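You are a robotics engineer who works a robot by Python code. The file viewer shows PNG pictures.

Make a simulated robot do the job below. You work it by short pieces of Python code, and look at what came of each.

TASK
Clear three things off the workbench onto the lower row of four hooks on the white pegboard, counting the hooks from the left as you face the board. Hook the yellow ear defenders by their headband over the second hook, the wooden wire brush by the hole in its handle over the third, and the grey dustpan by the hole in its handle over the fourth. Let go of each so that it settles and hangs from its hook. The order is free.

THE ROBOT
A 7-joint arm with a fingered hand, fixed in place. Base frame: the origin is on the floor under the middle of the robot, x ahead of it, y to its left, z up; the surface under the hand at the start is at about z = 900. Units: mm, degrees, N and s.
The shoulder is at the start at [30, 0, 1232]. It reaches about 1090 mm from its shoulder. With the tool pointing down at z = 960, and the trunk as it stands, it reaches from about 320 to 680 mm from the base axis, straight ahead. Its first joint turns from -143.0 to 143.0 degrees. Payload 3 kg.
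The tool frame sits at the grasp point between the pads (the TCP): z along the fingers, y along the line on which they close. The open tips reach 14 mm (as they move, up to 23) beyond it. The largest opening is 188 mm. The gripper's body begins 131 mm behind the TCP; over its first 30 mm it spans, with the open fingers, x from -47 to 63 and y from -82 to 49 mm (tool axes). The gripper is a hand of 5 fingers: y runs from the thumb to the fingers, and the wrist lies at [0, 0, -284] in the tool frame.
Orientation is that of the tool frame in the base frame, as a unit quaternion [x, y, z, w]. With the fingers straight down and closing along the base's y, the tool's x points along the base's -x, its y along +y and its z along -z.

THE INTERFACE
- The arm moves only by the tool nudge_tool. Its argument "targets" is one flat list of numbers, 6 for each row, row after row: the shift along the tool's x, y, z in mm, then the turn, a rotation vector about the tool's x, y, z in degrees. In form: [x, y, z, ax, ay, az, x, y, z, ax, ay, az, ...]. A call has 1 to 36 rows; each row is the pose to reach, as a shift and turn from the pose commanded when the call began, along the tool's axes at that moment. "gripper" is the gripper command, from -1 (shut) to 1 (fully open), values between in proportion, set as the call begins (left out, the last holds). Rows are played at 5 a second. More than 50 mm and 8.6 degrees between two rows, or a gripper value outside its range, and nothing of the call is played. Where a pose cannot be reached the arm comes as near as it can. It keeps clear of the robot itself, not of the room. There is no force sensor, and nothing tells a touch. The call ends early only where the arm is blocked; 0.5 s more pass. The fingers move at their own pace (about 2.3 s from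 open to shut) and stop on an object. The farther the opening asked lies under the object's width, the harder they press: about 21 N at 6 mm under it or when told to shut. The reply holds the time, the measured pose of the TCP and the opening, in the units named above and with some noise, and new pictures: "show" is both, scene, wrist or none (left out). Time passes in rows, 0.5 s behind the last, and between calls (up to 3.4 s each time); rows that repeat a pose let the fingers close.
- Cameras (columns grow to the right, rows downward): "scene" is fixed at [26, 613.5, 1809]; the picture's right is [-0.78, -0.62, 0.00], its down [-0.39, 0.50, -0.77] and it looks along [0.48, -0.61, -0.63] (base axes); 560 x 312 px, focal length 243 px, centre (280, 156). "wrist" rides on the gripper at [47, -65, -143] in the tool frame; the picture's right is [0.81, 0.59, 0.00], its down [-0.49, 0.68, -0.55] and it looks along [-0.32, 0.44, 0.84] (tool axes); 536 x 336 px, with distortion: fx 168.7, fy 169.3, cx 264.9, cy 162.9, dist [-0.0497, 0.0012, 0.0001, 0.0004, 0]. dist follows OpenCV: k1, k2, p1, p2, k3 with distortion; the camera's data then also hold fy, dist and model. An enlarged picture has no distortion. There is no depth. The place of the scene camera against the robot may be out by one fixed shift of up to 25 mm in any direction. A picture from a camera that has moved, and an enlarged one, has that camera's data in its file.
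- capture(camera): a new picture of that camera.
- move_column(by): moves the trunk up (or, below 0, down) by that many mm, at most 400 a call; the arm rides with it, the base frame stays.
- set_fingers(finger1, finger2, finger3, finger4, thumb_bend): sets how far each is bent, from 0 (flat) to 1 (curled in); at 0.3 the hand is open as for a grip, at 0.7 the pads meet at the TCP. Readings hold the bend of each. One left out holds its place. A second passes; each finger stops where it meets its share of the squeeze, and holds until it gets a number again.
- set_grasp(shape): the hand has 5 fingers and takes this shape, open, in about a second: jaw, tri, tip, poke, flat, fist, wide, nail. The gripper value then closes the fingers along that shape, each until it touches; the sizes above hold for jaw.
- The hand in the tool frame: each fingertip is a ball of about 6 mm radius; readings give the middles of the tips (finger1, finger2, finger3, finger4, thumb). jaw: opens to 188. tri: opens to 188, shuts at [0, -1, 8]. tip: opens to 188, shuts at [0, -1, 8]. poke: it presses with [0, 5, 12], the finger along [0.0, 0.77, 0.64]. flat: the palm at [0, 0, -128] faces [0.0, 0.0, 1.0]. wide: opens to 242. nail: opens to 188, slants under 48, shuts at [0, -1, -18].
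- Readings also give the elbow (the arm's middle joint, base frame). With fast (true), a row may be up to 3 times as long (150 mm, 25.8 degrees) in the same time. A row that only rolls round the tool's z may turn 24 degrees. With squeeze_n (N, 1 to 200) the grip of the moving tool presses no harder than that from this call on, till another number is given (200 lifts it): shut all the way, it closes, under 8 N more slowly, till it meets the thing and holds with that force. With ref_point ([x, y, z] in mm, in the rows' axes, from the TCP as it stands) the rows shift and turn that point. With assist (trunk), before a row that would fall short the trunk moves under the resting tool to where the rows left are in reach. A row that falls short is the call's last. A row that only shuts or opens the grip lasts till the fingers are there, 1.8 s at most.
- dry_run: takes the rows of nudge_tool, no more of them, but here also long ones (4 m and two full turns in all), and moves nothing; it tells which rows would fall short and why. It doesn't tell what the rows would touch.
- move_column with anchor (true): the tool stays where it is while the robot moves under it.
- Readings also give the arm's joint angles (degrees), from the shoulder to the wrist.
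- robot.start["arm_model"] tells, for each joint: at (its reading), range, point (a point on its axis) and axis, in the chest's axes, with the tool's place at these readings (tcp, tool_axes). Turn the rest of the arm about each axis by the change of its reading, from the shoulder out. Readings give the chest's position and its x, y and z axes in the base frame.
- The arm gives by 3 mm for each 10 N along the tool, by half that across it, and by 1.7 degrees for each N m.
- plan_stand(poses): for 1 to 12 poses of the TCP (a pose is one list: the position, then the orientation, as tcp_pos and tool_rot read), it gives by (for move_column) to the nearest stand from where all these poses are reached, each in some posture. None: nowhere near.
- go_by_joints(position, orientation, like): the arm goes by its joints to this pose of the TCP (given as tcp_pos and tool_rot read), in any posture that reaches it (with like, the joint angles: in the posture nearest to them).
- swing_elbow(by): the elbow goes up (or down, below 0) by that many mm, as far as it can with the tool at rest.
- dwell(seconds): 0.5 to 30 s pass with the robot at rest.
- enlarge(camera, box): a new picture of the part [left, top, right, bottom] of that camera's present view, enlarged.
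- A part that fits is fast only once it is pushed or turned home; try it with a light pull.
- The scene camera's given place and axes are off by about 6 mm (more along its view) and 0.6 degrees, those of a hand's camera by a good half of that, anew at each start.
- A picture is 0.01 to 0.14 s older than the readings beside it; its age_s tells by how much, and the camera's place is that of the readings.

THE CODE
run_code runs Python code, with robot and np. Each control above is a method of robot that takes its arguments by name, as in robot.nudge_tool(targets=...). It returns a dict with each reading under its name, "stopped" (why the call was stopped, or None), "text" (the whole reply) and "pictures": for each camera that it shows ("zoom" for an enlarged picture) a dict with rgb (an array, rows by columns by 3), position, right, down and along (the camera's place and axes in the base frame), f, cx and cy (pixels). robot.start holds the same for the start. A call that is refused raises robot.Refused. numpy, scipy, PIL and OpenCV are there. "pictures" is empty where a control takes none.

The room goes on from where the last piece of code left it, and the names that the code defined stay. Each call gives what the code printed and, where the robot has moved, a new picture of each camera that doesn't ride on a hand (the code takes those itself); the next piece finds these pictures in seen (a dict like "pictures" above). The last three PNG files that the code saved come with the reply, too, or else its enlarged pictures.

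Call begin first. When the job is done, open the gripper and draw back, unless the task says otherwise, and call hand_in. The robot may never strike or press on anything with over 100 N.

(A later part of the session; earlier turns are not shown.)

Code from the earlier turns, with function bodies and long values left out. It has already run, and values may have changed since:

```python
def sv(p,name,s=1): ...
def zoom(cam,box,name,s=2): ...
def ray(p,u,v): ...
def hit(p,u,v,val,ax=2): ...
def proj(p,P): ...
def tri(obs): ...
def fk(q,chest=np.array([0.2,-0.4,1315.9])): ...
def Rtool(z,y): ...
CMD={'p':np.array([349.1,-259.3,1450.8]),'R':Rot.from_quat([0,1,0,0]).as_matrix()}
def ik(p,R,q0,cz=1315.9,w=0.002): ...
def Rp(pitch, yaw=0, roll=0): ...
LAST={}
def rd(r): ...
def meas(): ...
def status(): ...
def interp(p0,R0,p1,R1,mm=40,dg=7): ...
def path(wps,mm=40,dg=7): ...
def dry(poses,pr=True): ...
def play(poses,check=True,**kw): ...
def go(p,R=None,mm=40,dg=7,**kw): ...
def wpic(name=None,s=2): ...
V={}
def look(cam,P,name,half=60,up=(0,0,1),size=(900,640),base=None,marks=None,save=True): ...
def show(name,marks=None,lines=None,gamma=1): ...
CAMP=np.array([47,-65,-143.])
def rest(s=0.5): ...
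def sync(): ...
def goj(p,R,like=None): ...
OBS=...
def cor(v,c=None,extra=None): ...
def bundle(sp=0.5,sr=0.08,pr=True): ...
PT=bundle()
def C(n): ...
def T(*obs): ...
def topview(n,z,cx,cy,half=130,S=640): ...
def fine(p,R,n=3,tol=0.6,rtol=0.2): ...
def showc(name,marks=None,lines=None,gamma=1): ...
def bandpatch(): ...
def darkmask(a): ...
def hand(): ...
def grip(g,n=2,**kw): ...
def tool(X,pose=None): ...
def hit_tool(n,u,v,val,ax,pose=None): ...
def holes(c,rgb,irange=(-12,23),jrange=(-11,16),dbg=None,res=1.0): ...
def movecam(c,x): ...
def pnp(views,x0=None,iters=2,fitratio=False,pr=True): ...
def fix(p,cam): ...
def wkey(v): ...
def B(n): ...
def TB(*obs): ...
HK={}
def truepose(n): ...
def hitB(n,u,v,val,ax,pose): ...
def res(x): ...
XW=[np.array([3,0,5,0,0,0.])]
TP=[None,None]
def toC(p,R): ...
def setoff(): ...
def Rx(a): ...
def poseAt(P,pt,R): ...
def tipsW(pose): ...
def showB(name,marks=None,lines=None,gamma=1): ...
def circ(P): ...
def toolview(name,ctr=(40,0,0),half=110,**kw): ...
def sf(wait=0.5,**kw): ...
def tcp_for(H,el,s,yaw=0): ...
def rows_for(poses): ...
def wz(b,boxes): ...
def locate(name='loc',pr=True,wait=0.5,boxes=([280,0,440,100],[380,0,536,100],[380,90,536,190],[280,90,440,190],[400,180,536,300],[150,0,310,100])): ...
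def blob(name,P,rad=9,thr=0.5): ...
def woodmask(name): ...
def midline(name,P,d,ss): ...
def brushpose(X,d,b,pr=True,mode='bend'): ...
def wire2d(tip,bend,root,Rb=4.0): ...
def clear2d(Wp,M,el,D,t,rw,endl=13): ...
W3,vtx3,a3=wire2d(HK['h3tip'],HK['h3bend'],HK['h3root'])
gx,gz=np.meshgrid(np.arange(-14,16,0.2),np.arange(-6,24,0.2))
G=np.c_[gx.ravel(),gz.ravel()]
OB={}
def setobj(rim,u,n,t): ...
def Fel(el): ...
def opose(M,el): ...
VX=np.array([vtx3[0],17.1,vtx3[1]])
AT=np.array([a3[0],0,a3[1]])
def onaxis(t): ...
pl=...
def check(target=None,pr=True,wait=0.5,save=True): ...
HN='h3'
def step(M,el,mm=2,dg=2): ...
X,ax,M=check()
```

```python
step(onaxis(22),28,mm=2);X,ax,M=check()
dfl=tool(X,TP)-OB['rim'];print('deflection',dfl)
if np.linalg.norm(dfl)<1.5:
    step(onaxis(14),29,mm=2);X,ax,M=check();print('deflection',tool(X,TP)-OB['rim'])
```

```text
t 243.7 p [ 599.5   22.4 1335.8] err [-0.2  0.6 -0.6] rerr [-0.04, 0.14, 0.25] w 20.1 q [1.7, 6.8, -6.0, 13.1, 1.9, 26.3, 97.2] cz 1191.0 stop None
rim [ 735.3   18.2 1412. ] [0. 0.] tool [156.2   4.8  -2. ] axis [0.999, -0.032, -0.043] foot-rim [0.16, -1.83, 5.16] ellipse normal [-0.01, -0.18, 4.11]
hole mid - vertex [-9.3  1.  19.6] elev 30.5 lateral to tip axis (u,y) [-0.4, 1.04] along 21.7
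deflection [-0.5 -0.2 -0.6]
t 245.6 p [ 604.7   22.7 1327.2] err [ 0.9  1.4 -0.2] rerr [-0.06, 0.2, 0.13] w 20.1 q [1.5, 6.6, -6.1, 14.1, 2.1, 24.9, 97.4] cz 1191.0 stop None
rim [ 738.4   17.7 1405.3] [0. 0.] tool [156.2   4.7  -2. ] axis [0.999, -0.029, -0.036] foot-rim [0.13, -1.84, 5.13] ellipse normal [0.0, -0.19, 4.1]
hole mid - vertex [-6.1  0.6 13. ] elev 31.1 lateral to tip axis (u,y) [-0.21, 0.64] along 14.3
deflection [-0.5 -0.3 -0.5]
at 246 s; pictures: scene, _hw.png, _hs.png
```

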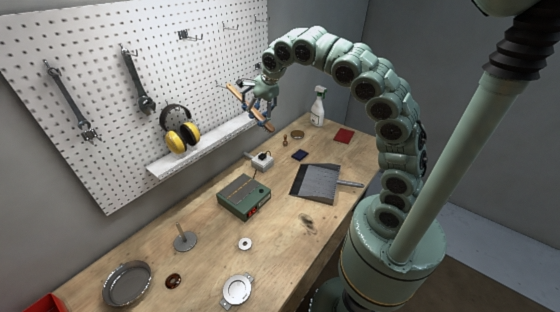

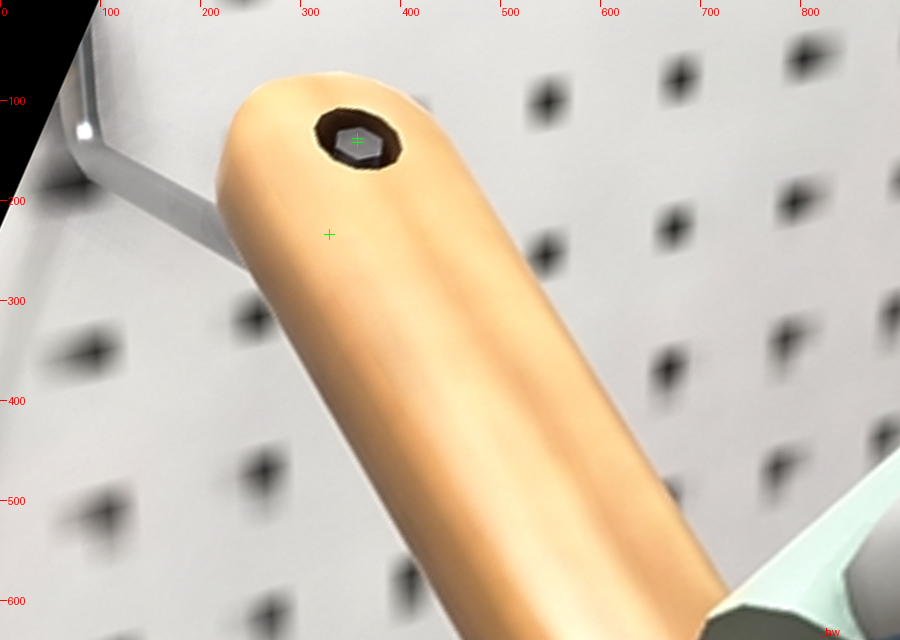

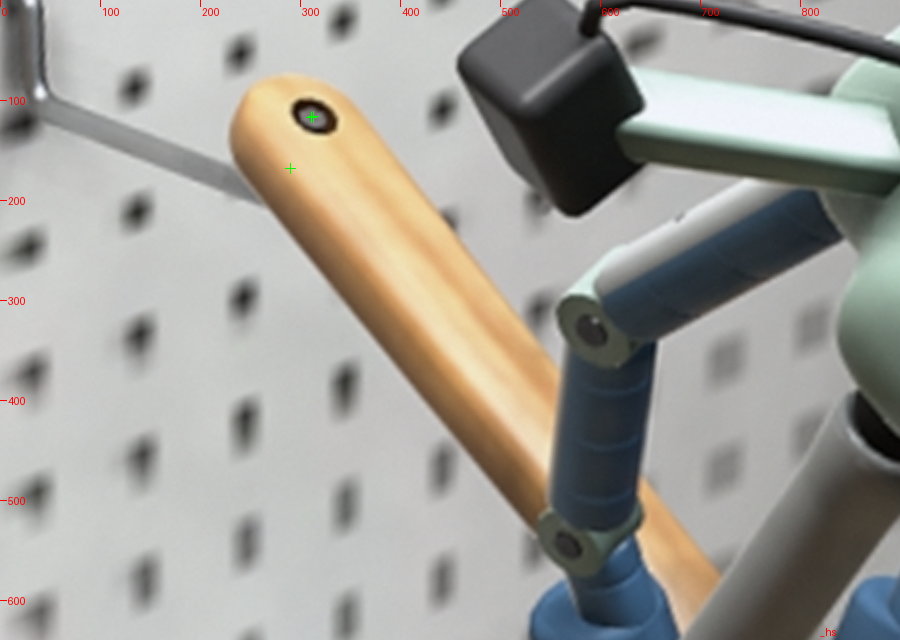

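```python
setobj(tool(X,TP),[1,-0.015,-0.015],[0.0,-0.13,1],13.3)
def curobj():
    u=TP[1]@OB['u'];return TP[0]+TP[1]@OB['M'],np.degrees(np.arctan2(u[2],u[0]))
def opath(wps,mm=1.2,dg=1.5):
    M0,e0=curobj();out=[]
    for M1,e1 in wps:
        n=int(max(1,np.ceil(np.linalg.norm(M1-M0)/mm),np.ceil(abs(e1-e0)/dg)))
        out+=[toC(*opose(M0+(M1-M0)*k/n,e0+(e1-e0)*k/n)) for k in range(1,n+1)];M0,e0=M1,e1
    return play(out,check=False)
def rel(x,z):return VX+np.array([x,0,z])
opath([(rel(-3.4,8.2),33),(rel(-1.8,5.6),38)]);X,ax,M=check();print('deflection',tool(X,TP)-OB['rim'],curobj()[0]-VX,curobj()[1])
```

```text
t 248.9 p [ 618.6   21.3 1301.3] err [-1.  -1.2 -0.1] rerr [0.09, -0.02, 0.1] w 20.1 q [0.5, 4.5, -7.5, 19.7, 3.6, 16.9, 99.9] cz 1191.0 stop None
rim [ 740.9   15.9 1398.9] [0.1 0.1] tool [155.9   4.1  -3.6] axis [0.814, 0.24, 0.529] foot-rim [-9.23, 1.97, 13.3] ellipse normal [0.31, -0.18, 4.04]
hole mid - vertex [-2.7 -1.1  7.1] elev 5.8 lateral to tip axis (u,y) [0.53, -1.14] along 7.6
deflection [-0.3 -0.7 -1.6] [-1.5 -2.   6.1] 38.31819675034
at 249 s; pictures: scene, _hw.png, _hs.png
```

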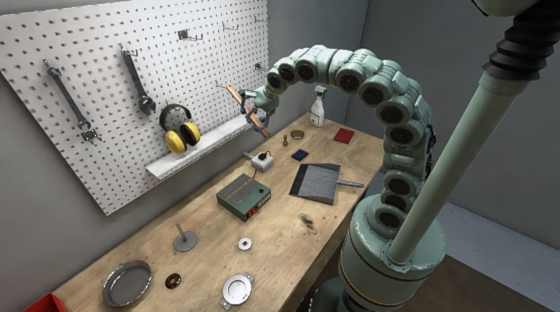

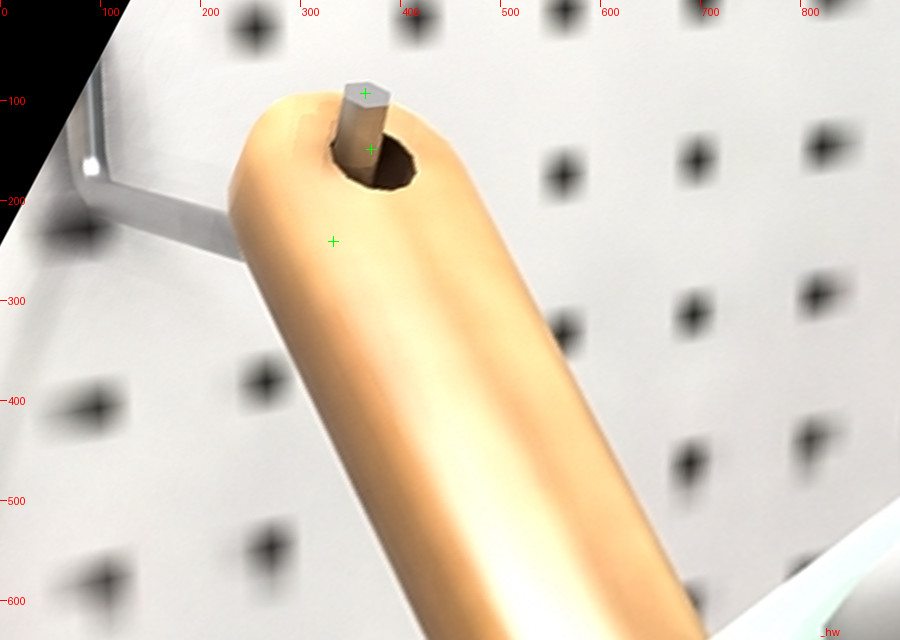

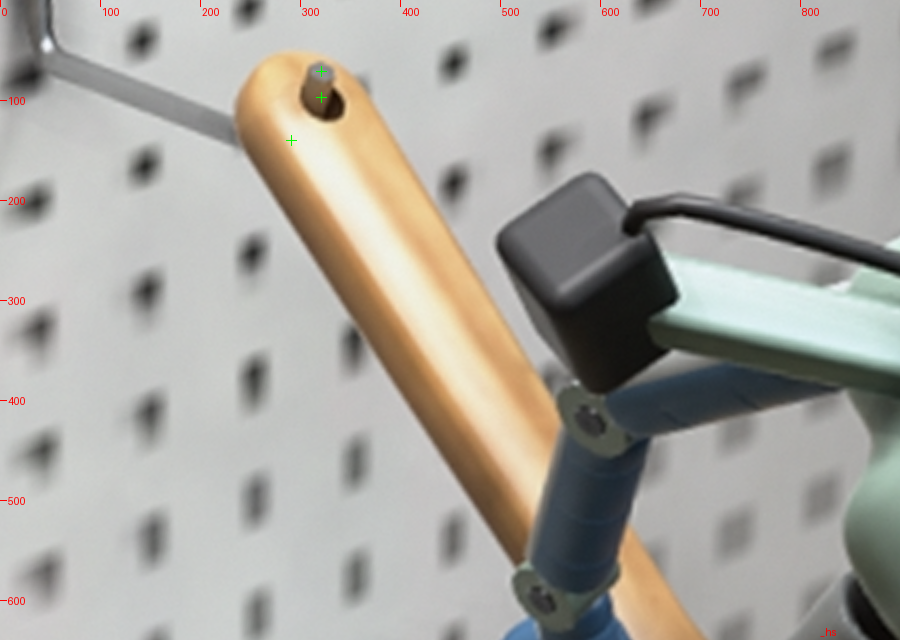

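```python
def rimline(R=4.4):
    a=np.linspace(0,2*np.pi,25);F=OB['F'];return TP[0]+(OB['rim']+R*(np.cos(a)[:,None]*F[:,0]+np.sin(a)[:,None]*F[:,1]))@TP[1].T
def check2(hs=75,wait=0.5):
    locate(pr=False,wait=wait);setoff();M,el=curobj();print('hand puts the hole at',M-VX,'elev',round(el,1));hand()
    X=TP[0]+TP[1]@OB['rim']
    look('wrist',X,'hw',36,base=V['loc']['base'],save=False);look('scene',X,'hs',hs,save=False)
    showB('hw',lines=[rimline()]);showB('hs',lines=[rimline()])
opath([(rel(-0.8,4.0),45),(rel(0.2,3.0),50)]);check2()
```

```text
t 251.7 p [ 642.5   23.8 1275. ] err [-0.  -0.4  0.4] rerr [0.11, -0.05, 0.05] w 19.7 q [-1.7, 3.3, -10.3, 25.4, 6.4, 6.9, 103.6] cz 1191.0 stop None
hand puts the hole at [0.7 0.8 4.1] elev 50.0
shape fingers w 19.8 bend [0.57, 0.59, 0.59, 0.53, 0.7] tips [[34.7, -11.3, 8.5], [18.6, 23.8, 15.7], [-17.6, 25.0, 12.6], [-44.1, -14.5, 8.1], [0.2, -12.1, 9.7]]
at 252 s; pictures: scene, _hw.png, _hs.png
```

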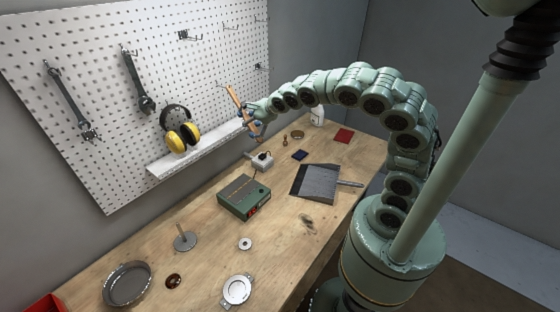

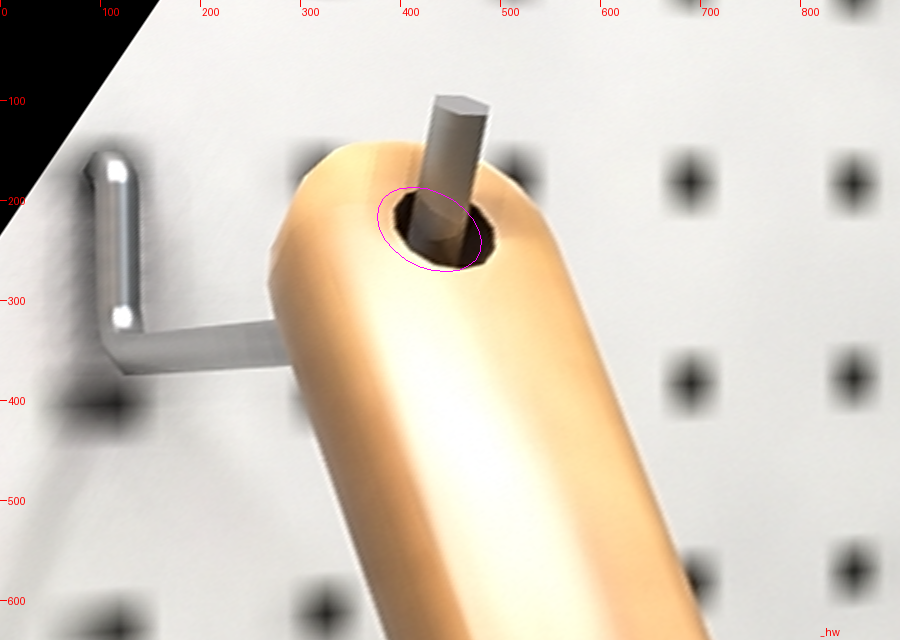

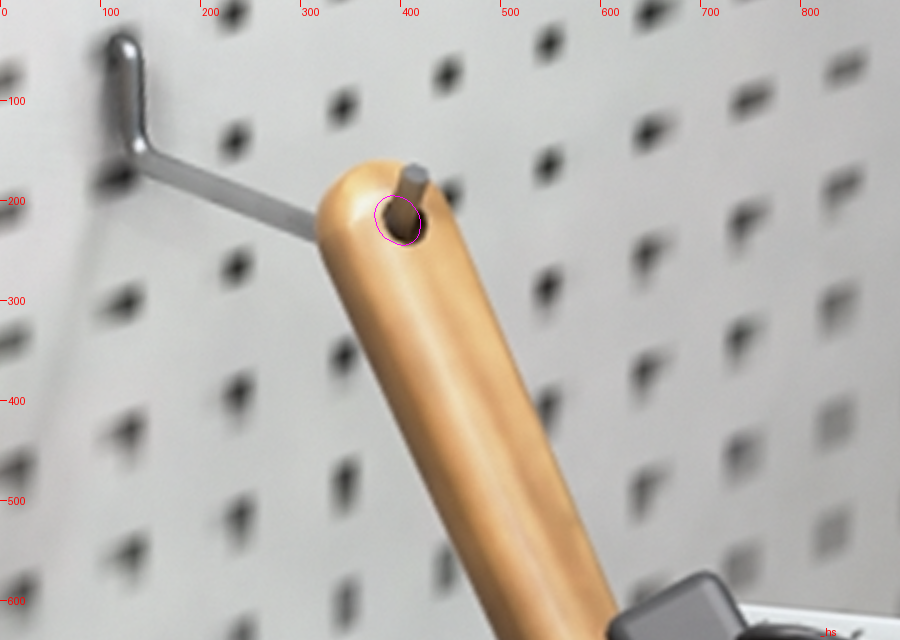

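```python
dry([toC(*opose(rel(*xz),el)) for xz,el in[((1.6,2),55),((2.4,1.4),60),((3.6,.8),65),((4.6,.6),69)]])
opath([(rel(1.6,2.2),55),(rel(2.4,1.6),60)]);check2(hs=150)
```

```text
every row is in reach
t 254.2 p [ 664.9   23.7 1255. ] err [-1.   0.5 -0.6] rerr [-0.11, 0.18, 0.03] w 19.7 q [-3.3, 3.9, -13.2, 28.8, 10.2, -1.1, 107.1] cz 1191.0 stop None
hand puts the hole at [3.3 0.6 2.4] elev 59.8
shape fingers w 19.7 bend [0.57, 0.59, 0.59, 0.53, 0.7] tips [[34.7, -11.3, 8.5], [18.6, 23.8, 15.7], [-17.6, 25.0, 12.6], [-43.1, -13.8, 8.3], [0.2, -12.1, 9.7]]
at 255 s; pictures: scene, _hw.png, _hs.png
```

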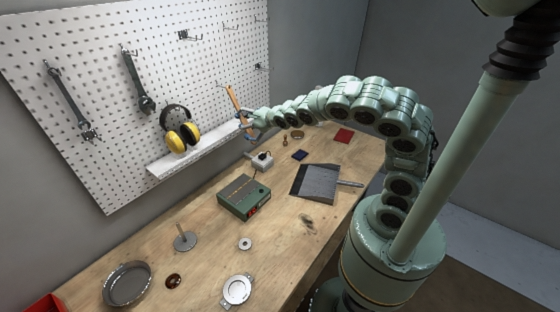

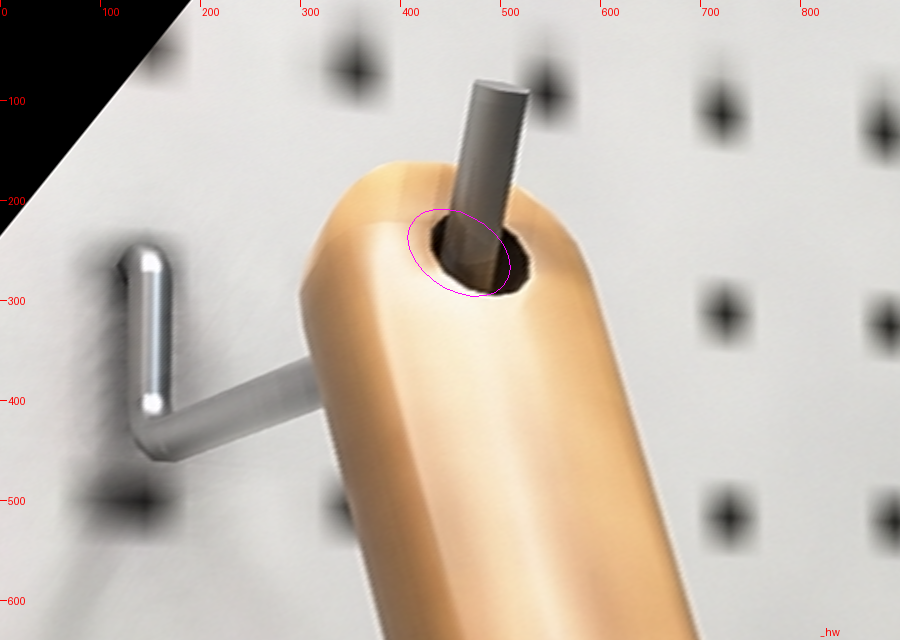

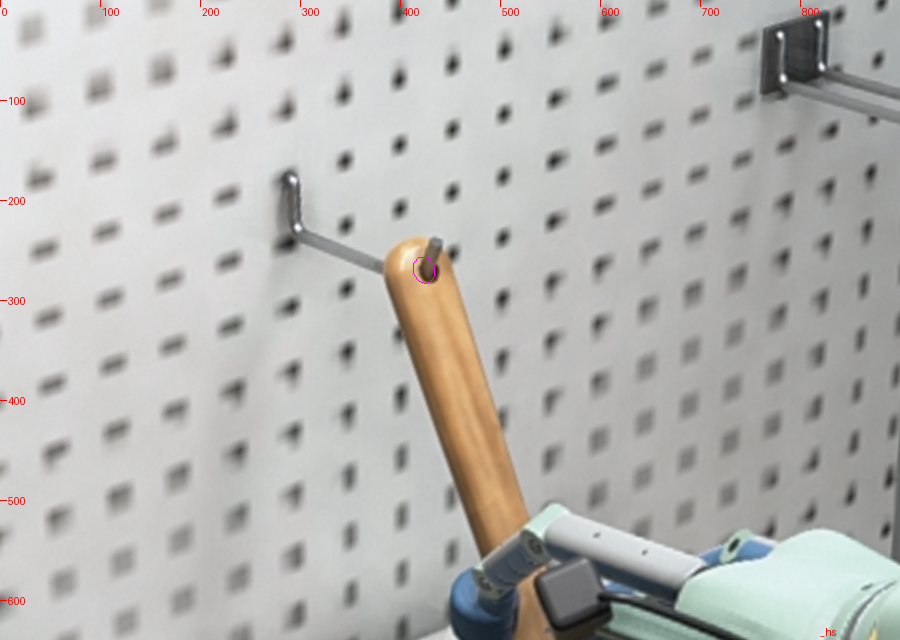

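```python
opath([(rel(3.4,1.0),65),(rel(4.0,0.8),67.5)]);check2(hs=150)
look('scene',[715,17,1260],'bs4',200);
```

```text
t 256.4 p [ 684.6   23.3 1242.7] err [-0.5  0.4 -1.2] rerr [0.04, 0.05, -0.07] w 19.7 q [-4.4, 5.4, -16.6, 30.5, 16.1, -6.7, 110.7] cz 1191.0 stop None
hand puts the hole at [ 4.4 -0.1  1.7] elev 67.5
shape fingers w 19.7 bend [0.57, 0.59, 0.59, 0.53, 0.7] tips [[34.7, -11.3, 8.5], [18.6, 23.8, 15.7], [-17.6, 25.0, 12.6], [-43.1, -13.8, 8.3], [0.2, -12.1, 9.7]]
at 257 s; pictures: scene, _hw.png, _hs.png, bs4.png
```

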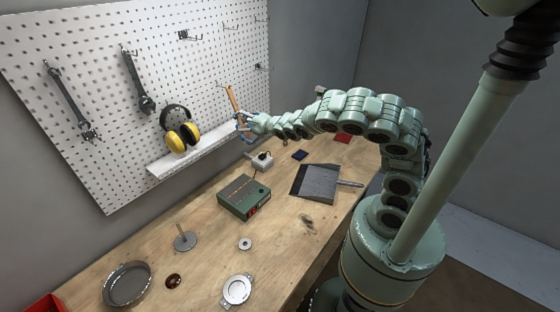

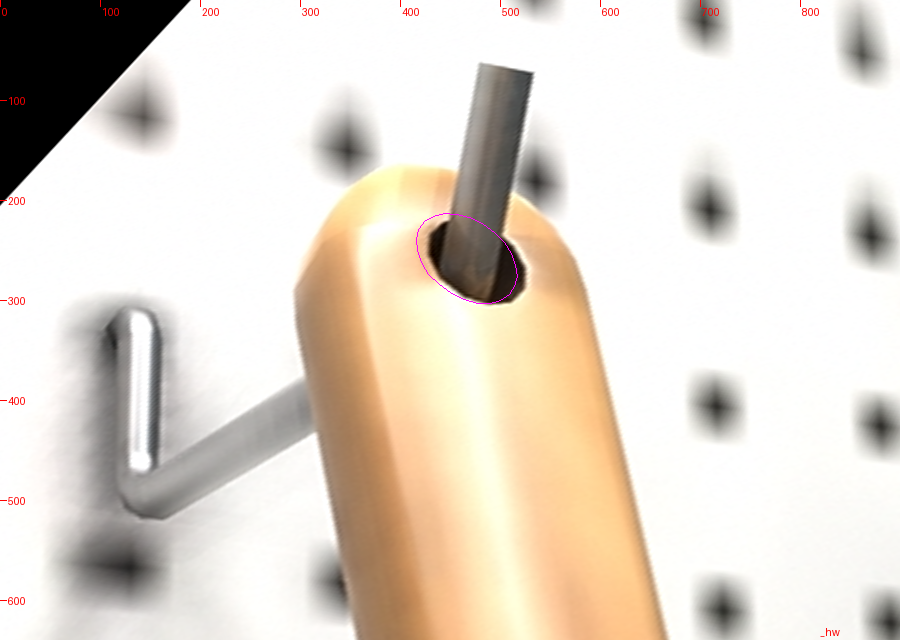

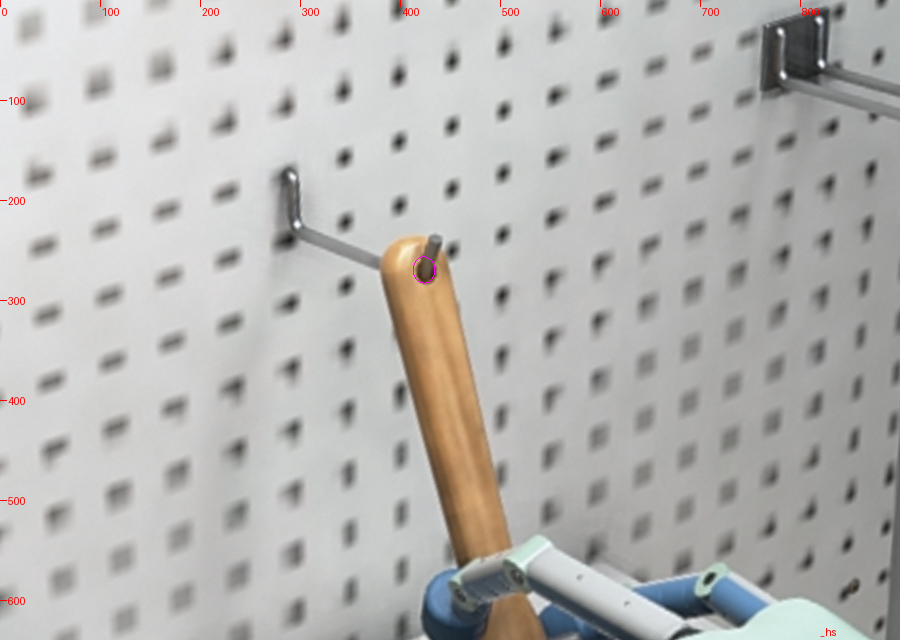

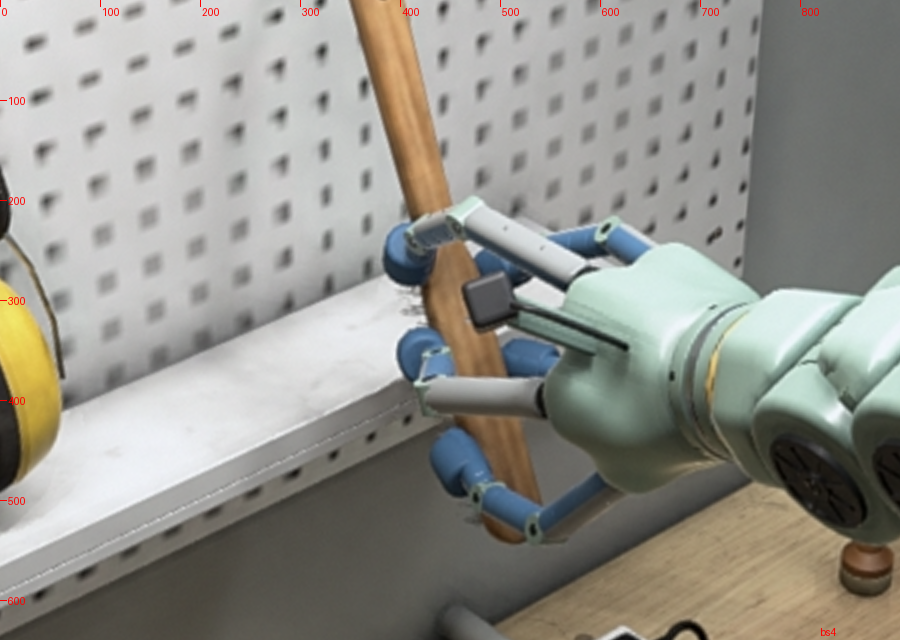

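```python
sf(finger1=0.38,finger4=0.34)
sf(finger2=0.54,finger3=0.54,thumb_bend=0.59,wait=1.0)
sf(finger2=0.45,finger3=0.45,thumb_bend=0.47,wait=1.0)
look('scene',[735,17,1270],'bs4',230);wpic('w.png');
```

```text
shape fingers w 61.5 bend [0.39, 0.59, 0.59, 0.37, 0.68] tips [[75.4, -25.0, 7.9], [18.6, 23.8, 15.7], [-17.6, 25.0, 12.6], [-78.9, -25.1, 6.8], [-0.1, -12.2, 9.1]]
shape fingers w 62.8 bend [0.38, 0.54, 0.54, 0.34, 0.59] tips [[76.4, -25.2, 7.3], [25.1, 35.1, 6.5], [-25.9, 35.4, 7.9], [-87.5, -28.5, 7.8], [1.0, -32.0, 7.4]]
shape fingers w 70.0 bend [0.38, 0.45, 0.45, 0.34, 0.46] tips [[76.4, -25.2, 7.3], [37.9, 52.4, 8.1], [-38.7, 52.4, 7.7], [-87.5, -28.5, 7.8], [-0.1, -59.7, 7.6]]
at 263 s; pictures: scene, bs4.png, w.png
```

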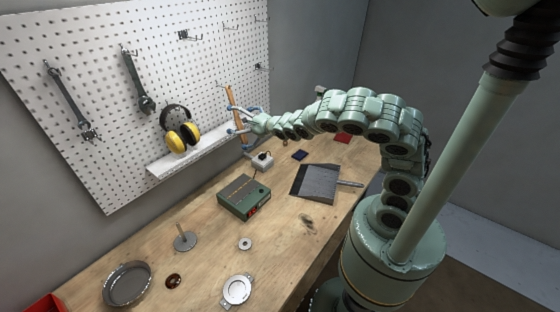

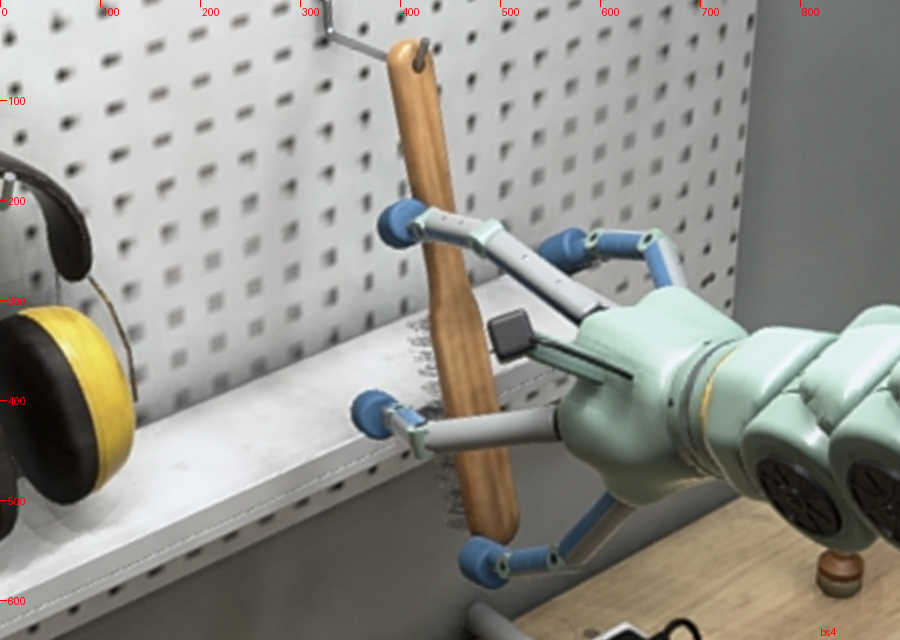

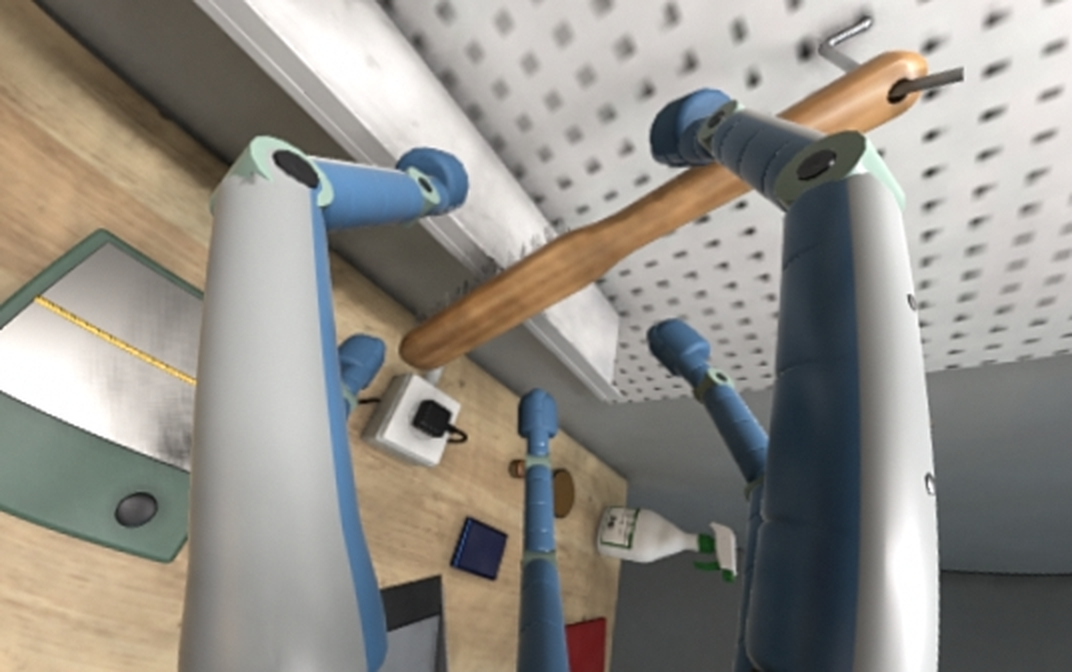

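```python
R=CMD['R'];go(CMD['p']-R[:,2]*40,mm=8)
play(path([([610,-40,1300],Rp(50,0,180)),([600,-110,1290],Rp(50,10,120))],mm=25));rest(1.0)
XW[0]=np.array([3,1,2,0,0,0.]);locate(boxes=())
look('wrist',[720,17,1260],'bw',210,base=V['loc']['base']);look('scene',[720,17,1260],'bs4',210);sv(V['loc'],'w.png',2)
```

```text
t 264.3 p [ 648.7   27.3 1260.1] err [ 0.  -0.7  0.6] rerr [0.1, 0.05, -0.17] w 70.0 q [-8.6, 3.0, -16.9, 32.4, 14.1, -6.5, 114.0] cz 1188.8 stop None
t 267.7 p [ 598.3 -111.1 1289.4] err [-1.7 -1.1 -0.6] rerr [-0.24, 0.01, 0.04] w 70.0 q [0.4, 0.1, 27.3, 24.1, -48.7, 12.1, 21.6] cz 1188.8 stop None
t 268.7 p [ 598.1 -111.1 1289.4] err [-1.9 -1.1 -0.6] rerr [-0.19, -0.01, -0.04] w 70.0 q [0.4, 0.1, 27.3, 24.2, -48.6, 12.1, 21.8] cz 1188.8 stop None
code39:7: RuntimeWarning: overflow encountered in cast
  uv=proj(c,P).astype(np.float32)-PIXOFF;uv[~ok]=-100
pnp n 161 med 0.55 x [3.12, 2.14, 1.08, 0.08, -0.24, -0.16, 0.0] sd [0.1, 0.34, 0.31, 0.02, 0.04, 0.05]
at 269 s; pictures: scene, bw.png, bs4.png, w.png
```

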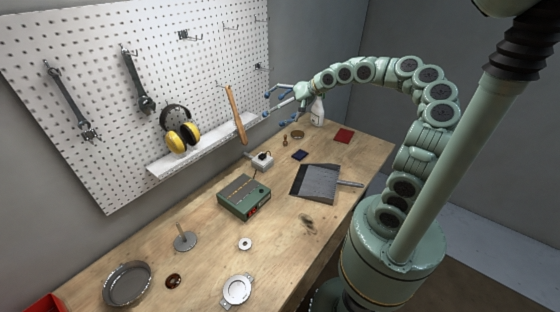

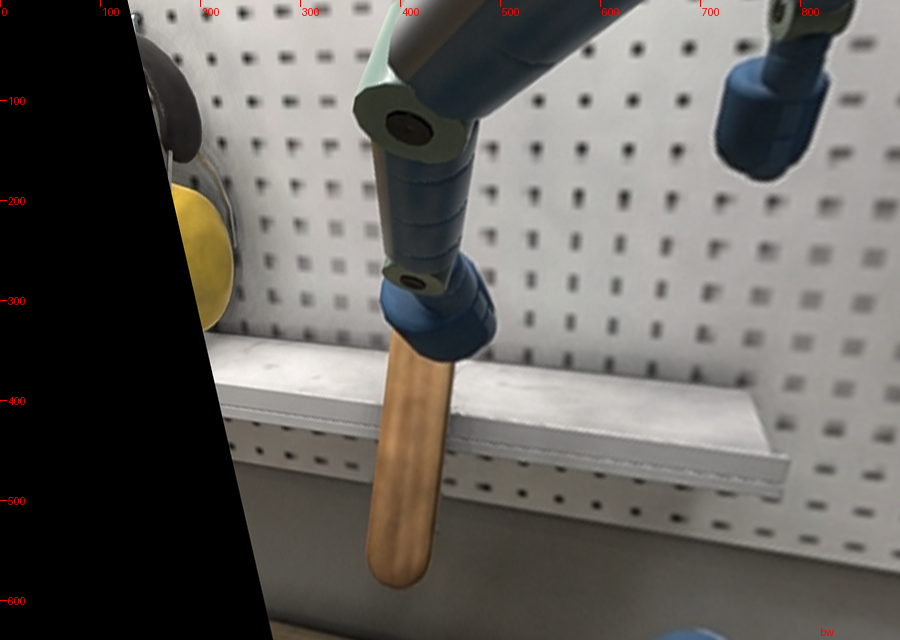

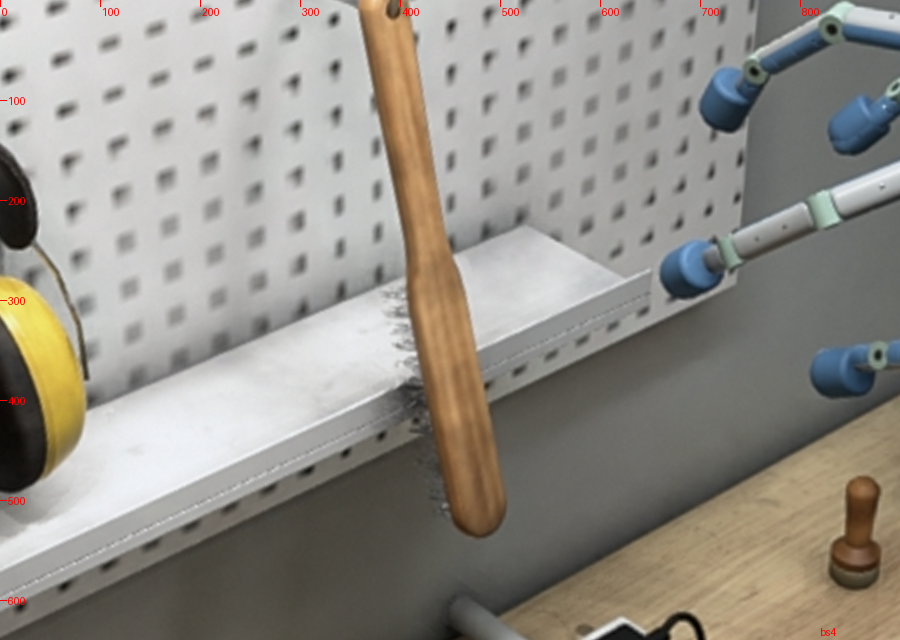

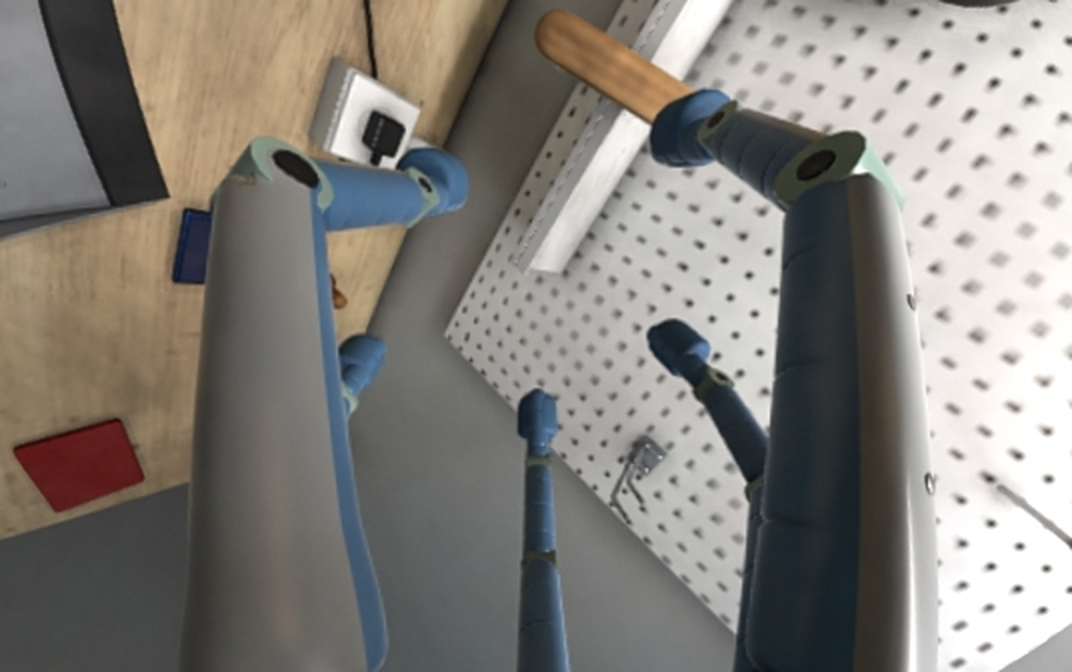

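```python
print('brush end',TB(('bw',398,586),('bs4',480,535)))
print('shelf right end',TB(('bw',789,456),('bs4',651,269)),TB(('bw',751,390),('bs4',526,225)))
c=B('h4c');print('wire4',np.linalg.norm(HK['h4Ltip']-c['position'])/c['f']*np.array([33,37]))
rd(robot.set_grasp(shape='jaw'))
RS=Rx(35)@Rp(0,30,0);pS=np.array([300,-480,1110])-RS@CAMP;print(pS,pS+np.array(LAST['fingertips'])@RS.T)
W_=[([520,-200,1240],Rp(25,0,70)),([420,-350,1150],Rp(0,0,0)),(pS,RS)]
dry(path(W_));
```

```text
brush end (array([ 675.4,   24.5, 1143.4]), array([0., 0.]))
shelf right end (array([ 725.7, -137.2, 1208.3]), array([0.7, 0.7])) (array([ 822.6, -138.7, 1193.7]), array([1.2, 1.2]))
wire4 [4.2 4.7]
[ 308.2 -332.6 1038.6] [[ 241.4 -389.3  988.9]
 [ 216.7 -295.  1055.6]
 [ 319.2 -246.6 1088.9]
 [ 406.3 -311.  1043.5]
 [ 358.  -398.2  983.1]]
every row is in reach
at 270 s; pictures: scene
```

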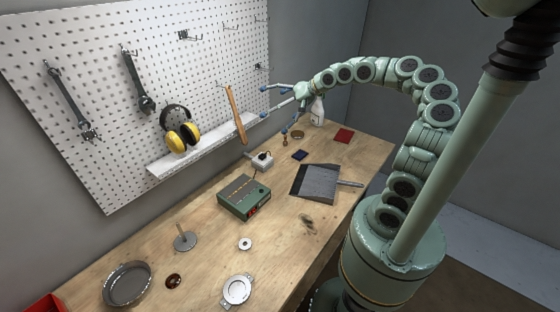

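```python
pS=np.array([300,-520,1075])-RS@CAMP
W_=[([520,-200,1240],Rp(25,0,70)),([420,-400,1150],Rp(0,0,0)),(pS+[0,0,50],RS),(pS,RS)]
if play(path(W_,mm=30)):
    rest();b=wpic('w.png');look('wrist',[265,-235,945],'d4',95,base=b);look('scene',[265,-235,945],'ds4',95)
```

```text
NOT PLAYED: would fall short: row 24, 25, 26, 27 (row 24: joint 6, 7 at its end (1 is at the shoulder); short by 6.0 mm and 2.0 degrees; the last pose is in reach with the trunk moved by 50.0 mm; with assist the robot looks for a place from which the rows are in reach)
at 270 s; pictures: scene
```

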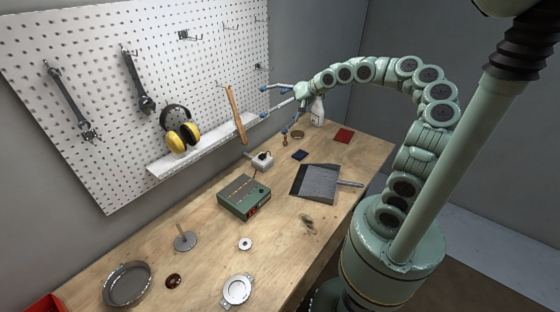

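```python
play(path(W_[:1],mm=30))
def column(by):
    rd(robot.move_column(by=float(by),anchor=True));status()
column(120)
RS=Rx(33)@Rp(0,20,0);pS=np.array([300,-510,1080])-RS@CAMP;print(pS+np.array(LAST['fingertips'])@RS.T)
W_=[([420,-400,1150],Rp(0,0,0)),(pS+[0,0,50],RS),(pS,RS)]
if play(path(W_,mm=30)):
    rest();b=wpic('w.png');look('wrist',[265,-235,945],'d4',95,base=b);look('scene',[265,-235,945],'ds4',95)
```

```text
t 272.1 p [ 519.7 -201.7 1241.3] err [-0.3 -1.7  1.3] rerr [0.1, -0.19, 0.13] w 187.8 q [-11.3, 1.1, 28.2, 16.7, -53.7, 24.9, -28.3] cz 1188.9 stop None
t 274.4 p [ 520.5 -200.8 1240.6] err [ 0.5 -0.8  0.6] rerr [0.19, 0.06, -0.1] w 187.8 q [2.6, 3.7, 31.2, 23.0, -62.2, 17.7, -20.9] cz 1307.2 stop None
[[ 243.2 -415.1  961.3]
 [ 238.8 -316.4 1026. ]
 [ 349.4 -281.9 1048.7]
 [ 422.1 -360.2  996.8]
 [ 356.5 -442.9  944.1]]
t 278.9 p [ 321.9 -367.9 1002. ] err [-0.  -0.5 -0.1] rerr [0.08, -0.33, 0.08] w 187.8 q [66.4, 29.5, -2.2, 4.6, 15.5, 34.2, -172.7] cz 1313.0 stop None
t 279.4 p [ 322.3 -367.9 1001.8] err [ 0.4 -0.5 -0.3] rerr [-0.04, -0.21, 0.0] w 187.8 q [66.3, 29.5, -2.2, 4.6, 15.5, 34.1, -172.7] cz 1313.0 stop None
at 279 s; pictures: scene, w.png, d4.png, ds4.png
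```

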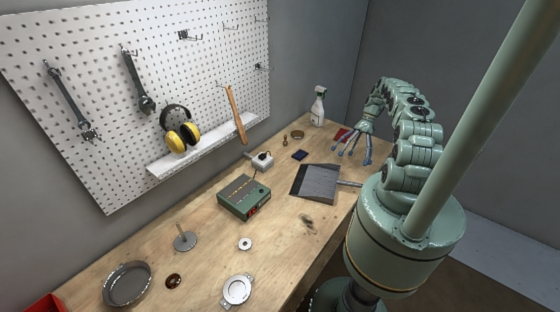

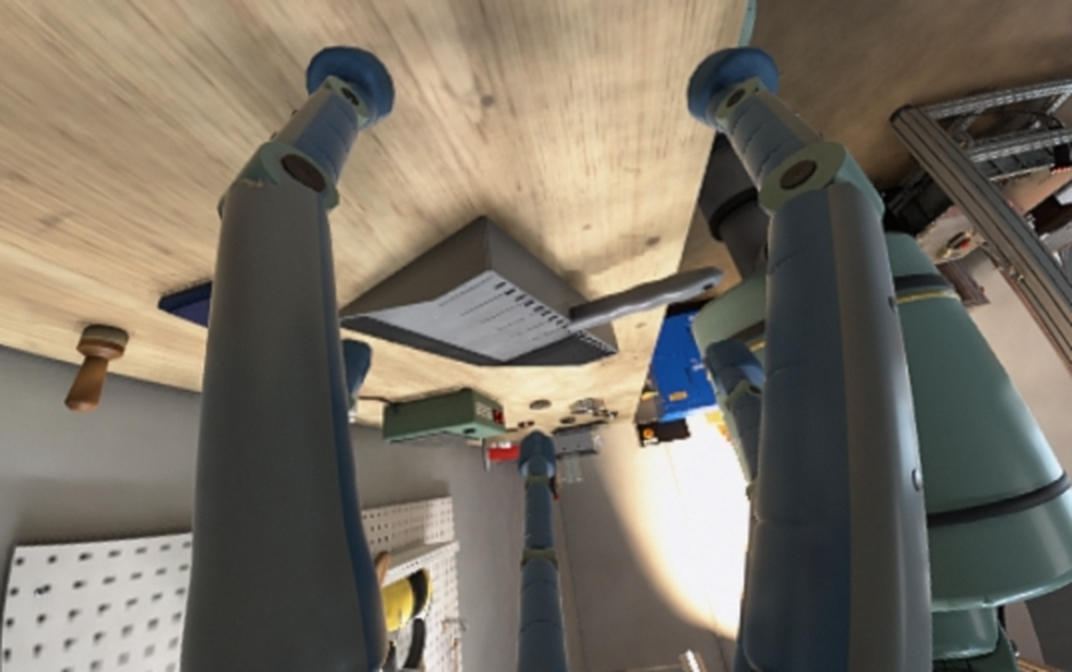

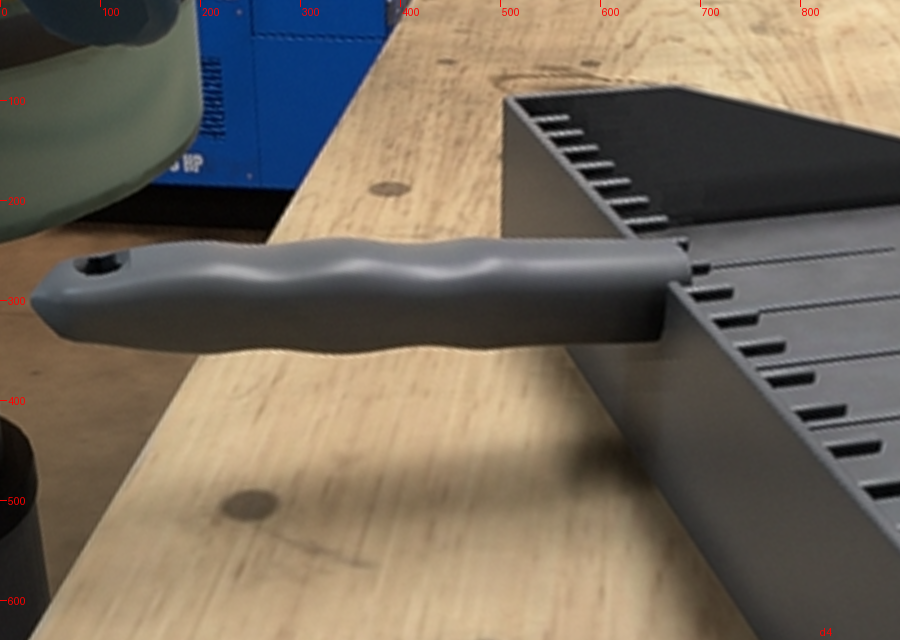

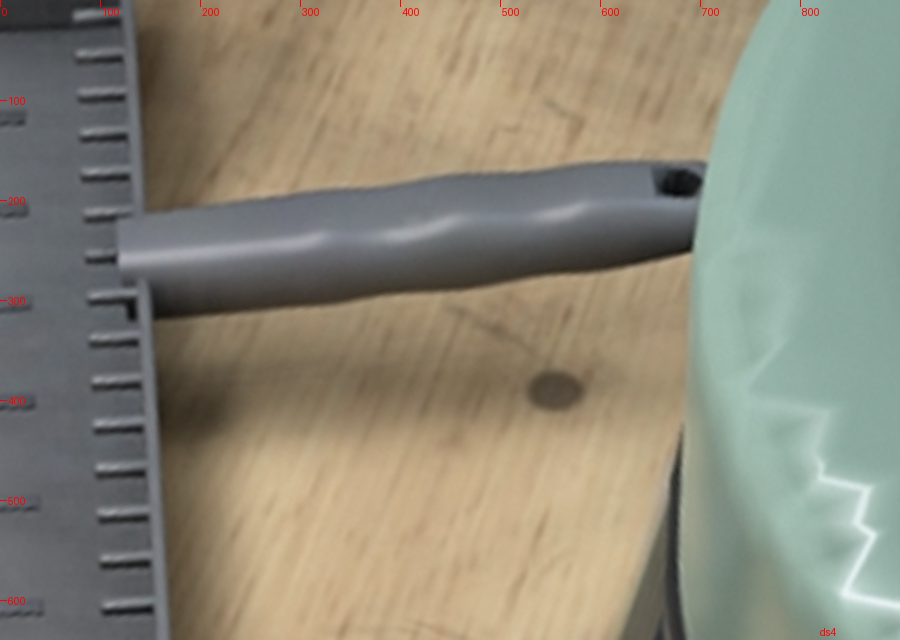

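```python
OBS['kD']['d4']=(249,505);OBS['kE2']['d4']=(390,189);OBS['backL']['d4']=(506,97);OBS['dhole']['d4']=(102,264)
for k in('kD','kE2','backL','dhole'):print(k,T(*[(n,*uv) for n,uv in OBS[k].items()]),hit(C('d4'),*OBS[k]['d4'],PT[k][1],1))
# pan frame from the wrist view d4
DH=T(*[(n,*uv) for n,uv in OBS['dhole'].items()])[0]
ad=np.radians(20.1);ds_=np.array([np.cos(ad),np.sin(ad),0]);dl=np.array([-np.sin(ad),np.cos(ad),0])
def pan(n,u,v,lat=0,H0=None):
    H0=DH if H0 is None else H0
    o,d=ray(C(n),u,v);P=o+d*(lat-(o-H0)@dl)/(d@dl);return np.array([(P-H0)@ds_,P[2]-H0[2]])
print('elev',np.degrees(np.arcsin(ray(C('d4'),400,300)[1][2])))
print('hole',pan('d4',102,264),'end',pan('d4',30,300))
for a,b_ in[((102,252),(102,345)),((170,241),(170,352)),((260,245),(260,350)),((345,238),(335,354)),((420,243),(420,347)),((500,238),(500,349)),((620,238),(630,342))]:
    A,B_=pan('d4',*a),pan('d4',*b_);print('mid',(A+B_)/2,'sil',round(A[1]-B_[1],1))
print('wall top near',pan('d4',668,284,-10),'handle bottom at wall',pan('d4',661,340,-9),'root top',pan('d4',688,262,0),'tooth',pan('d4',733,293,-13),pan('d4',758,318,-28))
print('wall bottom',pan('d4',745,630,-75))
for a,b_ in[((140,341),(150,450)),((300,290),(330,402)),((480,237),(510,347)),((600,200),(625,305))]:
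    A,B_=hit(C('d2h'),*a,DH[2]-10),hit(C('d2h'),*b_,DH[2]-10);print('w',round(abs((A-B_)@dl),1),'lat',round(((A+B_)/2-DH)@dl,1),'s',round(((A+B_)/2-DH)@ds_,1))
print('hole top square',[np.round([(hit(C('d2z'),*uv,DH[2])-DH)@ds_,(hit(C('d2z'),*uv,DH[2])-DH)@dl],1) for uv in[(400,199),(554,133),(604,263),(490,310),(428,262)]])
for t in(6,9,12,15):print(t,[np.round([(hit(C('d2z'),*uv,DH[2]-t)-DH)@ds_,(hit(C('d2z'),*uv,DH[2]-t)-DH)@dl],1) for uv in[(439,275),(447,232),(480,206),(520,201),(552,214),(567,240)]])
print(C('d2z')['along'])
```

```text
kD (array([ 276.2, -287.8,  927.8]), array([ 8.5,  8.8,  4.7, 15.8, 34.2])) [ 241.4 -288.4  930.1]
kE2 (array([ 242.3, -215. ,  953.5]), array([12.4, 22.1, 16.2])) [ 260.4 -241.9  974.6]
backL (array([ 272.1, -105.6,  952.1]), array([0.9, 1. , 1.3])) [ 271.3 -104.9  950.8]
dhole (array([ 206.3, -256.5,  962.7]), array([0.5, 0.6, 0.5, 1.5, 0.8])) [ 206.  -256.3  961.8]
elev -25.36500286156094
hole [-0.3 -0.8] end [-14.5  -7.1]
mid [-1.  -8.3] sil 20.0
mid [12.1 -9.3] sil 24.1
mid [ 29.8 -11.3] sil 23.2
mid [ 46.  -12.6] sil 25.9
mid [ 62.7 -14.1] sil 23.7
mid [ 79.8 -15.5] sil 25.7
mid [107.5 -17.5] sil 24.9
wall top near [113.1 -11.9] handle bottom at wall [112.8 -25.3] root top [121.4 -12. ] tooth [126.4 -13.9] [125.2 -12.4]
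wall bottom [106. -50.]
w 20.9 lat 0.7 s -2.3
w 23.3 lat -0.3 s 31.7
w 23.6 lat -1.1 s 70.1
w 22.8 lat -0.8 s 96.9
hole top square [array([-5. ,  4.2]), array([5.9, 4.7]), array([ 5.9, -4.5]), array([-2. , -4.7]), array([-4.7, -0.3])]
6 [array([-4.5, -0.3]), array([-3. ,  2.2]), array([-0.4,  3.1]), array([2.2, 2.4]), array([3.9, 0.8]), array([ 4.3, -1.2])]
9 [array([-4.6,  0.2]), array([-3.1,  2.8]), array([-0.4,  3.7]), array([2.2, 3. ]), array([3.9, 1.4]), array([ 4.3, -0.6])]
12 [array([-4.7,  0.8]), array([-3.2,  3.3]), array([-0.5,  4.2]), array([2.2, 3.6]), array([4. , 1.9]), array([ 4.3, -0.1])]
15 [array([-4.8,  1.3]), array([-3.3,  3.9]), array([-0.5,  4.8]), array([2.2, 4.1]), array([4. , 2.5]), array([4.3, 0.4])]
[-0.1  0.1 -1. ]
at 279 s; pictures: none, as the robot has not moved
```

```python
del OBS['kD']['d4'];del OBS['kE2']['d4']
al=np.radians(20)
zt=-np.cos(al)*np.array([0,0,1.])-np.sin(al)*ds_;yt=np.cos(al)*ds_-np.sin(al)*np.array([0,0,1.])
RD=Rtool(zt,yt)
def pan3(s,lat,h,H0=None):return (DH if H0 is None else H0)+s*ds_+lat*dl+np.array([0,0,h])
PD=pan3(100,-0.5,-22)-2.2*zt;print(PD)
W_=[(CMD['p']+[20,0,70],Rp(0,0,0)),(PD+[20,0,130],Rp(0,-70,0)),(PD+[0,0,80],RD)]
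dry(path(W_+[(PD,RD)]))
if play(path(W_,mm=30)):
    sf(finger1=0.55,finger4=0.55,finger2=0.5,finger3=0.5,thumb_bend=0.42,wait=1.0)
    b=wpic('w.png');look('wrist',pan3(70,0,-10),'d5',130,up=ds_,base=b)
```

```text
[ 301.1 -222.4  942.8]
every row is in reach
t 284.0 p [ 299.  -223.6 1022.4] err [-2.1 -1.2 -0.4] rerr [-0.32, -0.05, -0.36] w 187.8 q [47.7, 13.5, -32.1, 24.8, 46.8, 17.5, -62.4] cz 1308.9 stop None
shape fingers w 57.1 bend [0.54, 0.5, 0.5, 0.54, 0.44] tips [[40.0, -13.3, 8.0], [32.3, 44.1, 7.8], [-30.9, 43.0, 6.3], [-40.1, -13.3, 7.0], [0.0, -72.9, 6.8]]
at 286 s; pictures: scene, w.png, d5.png
```

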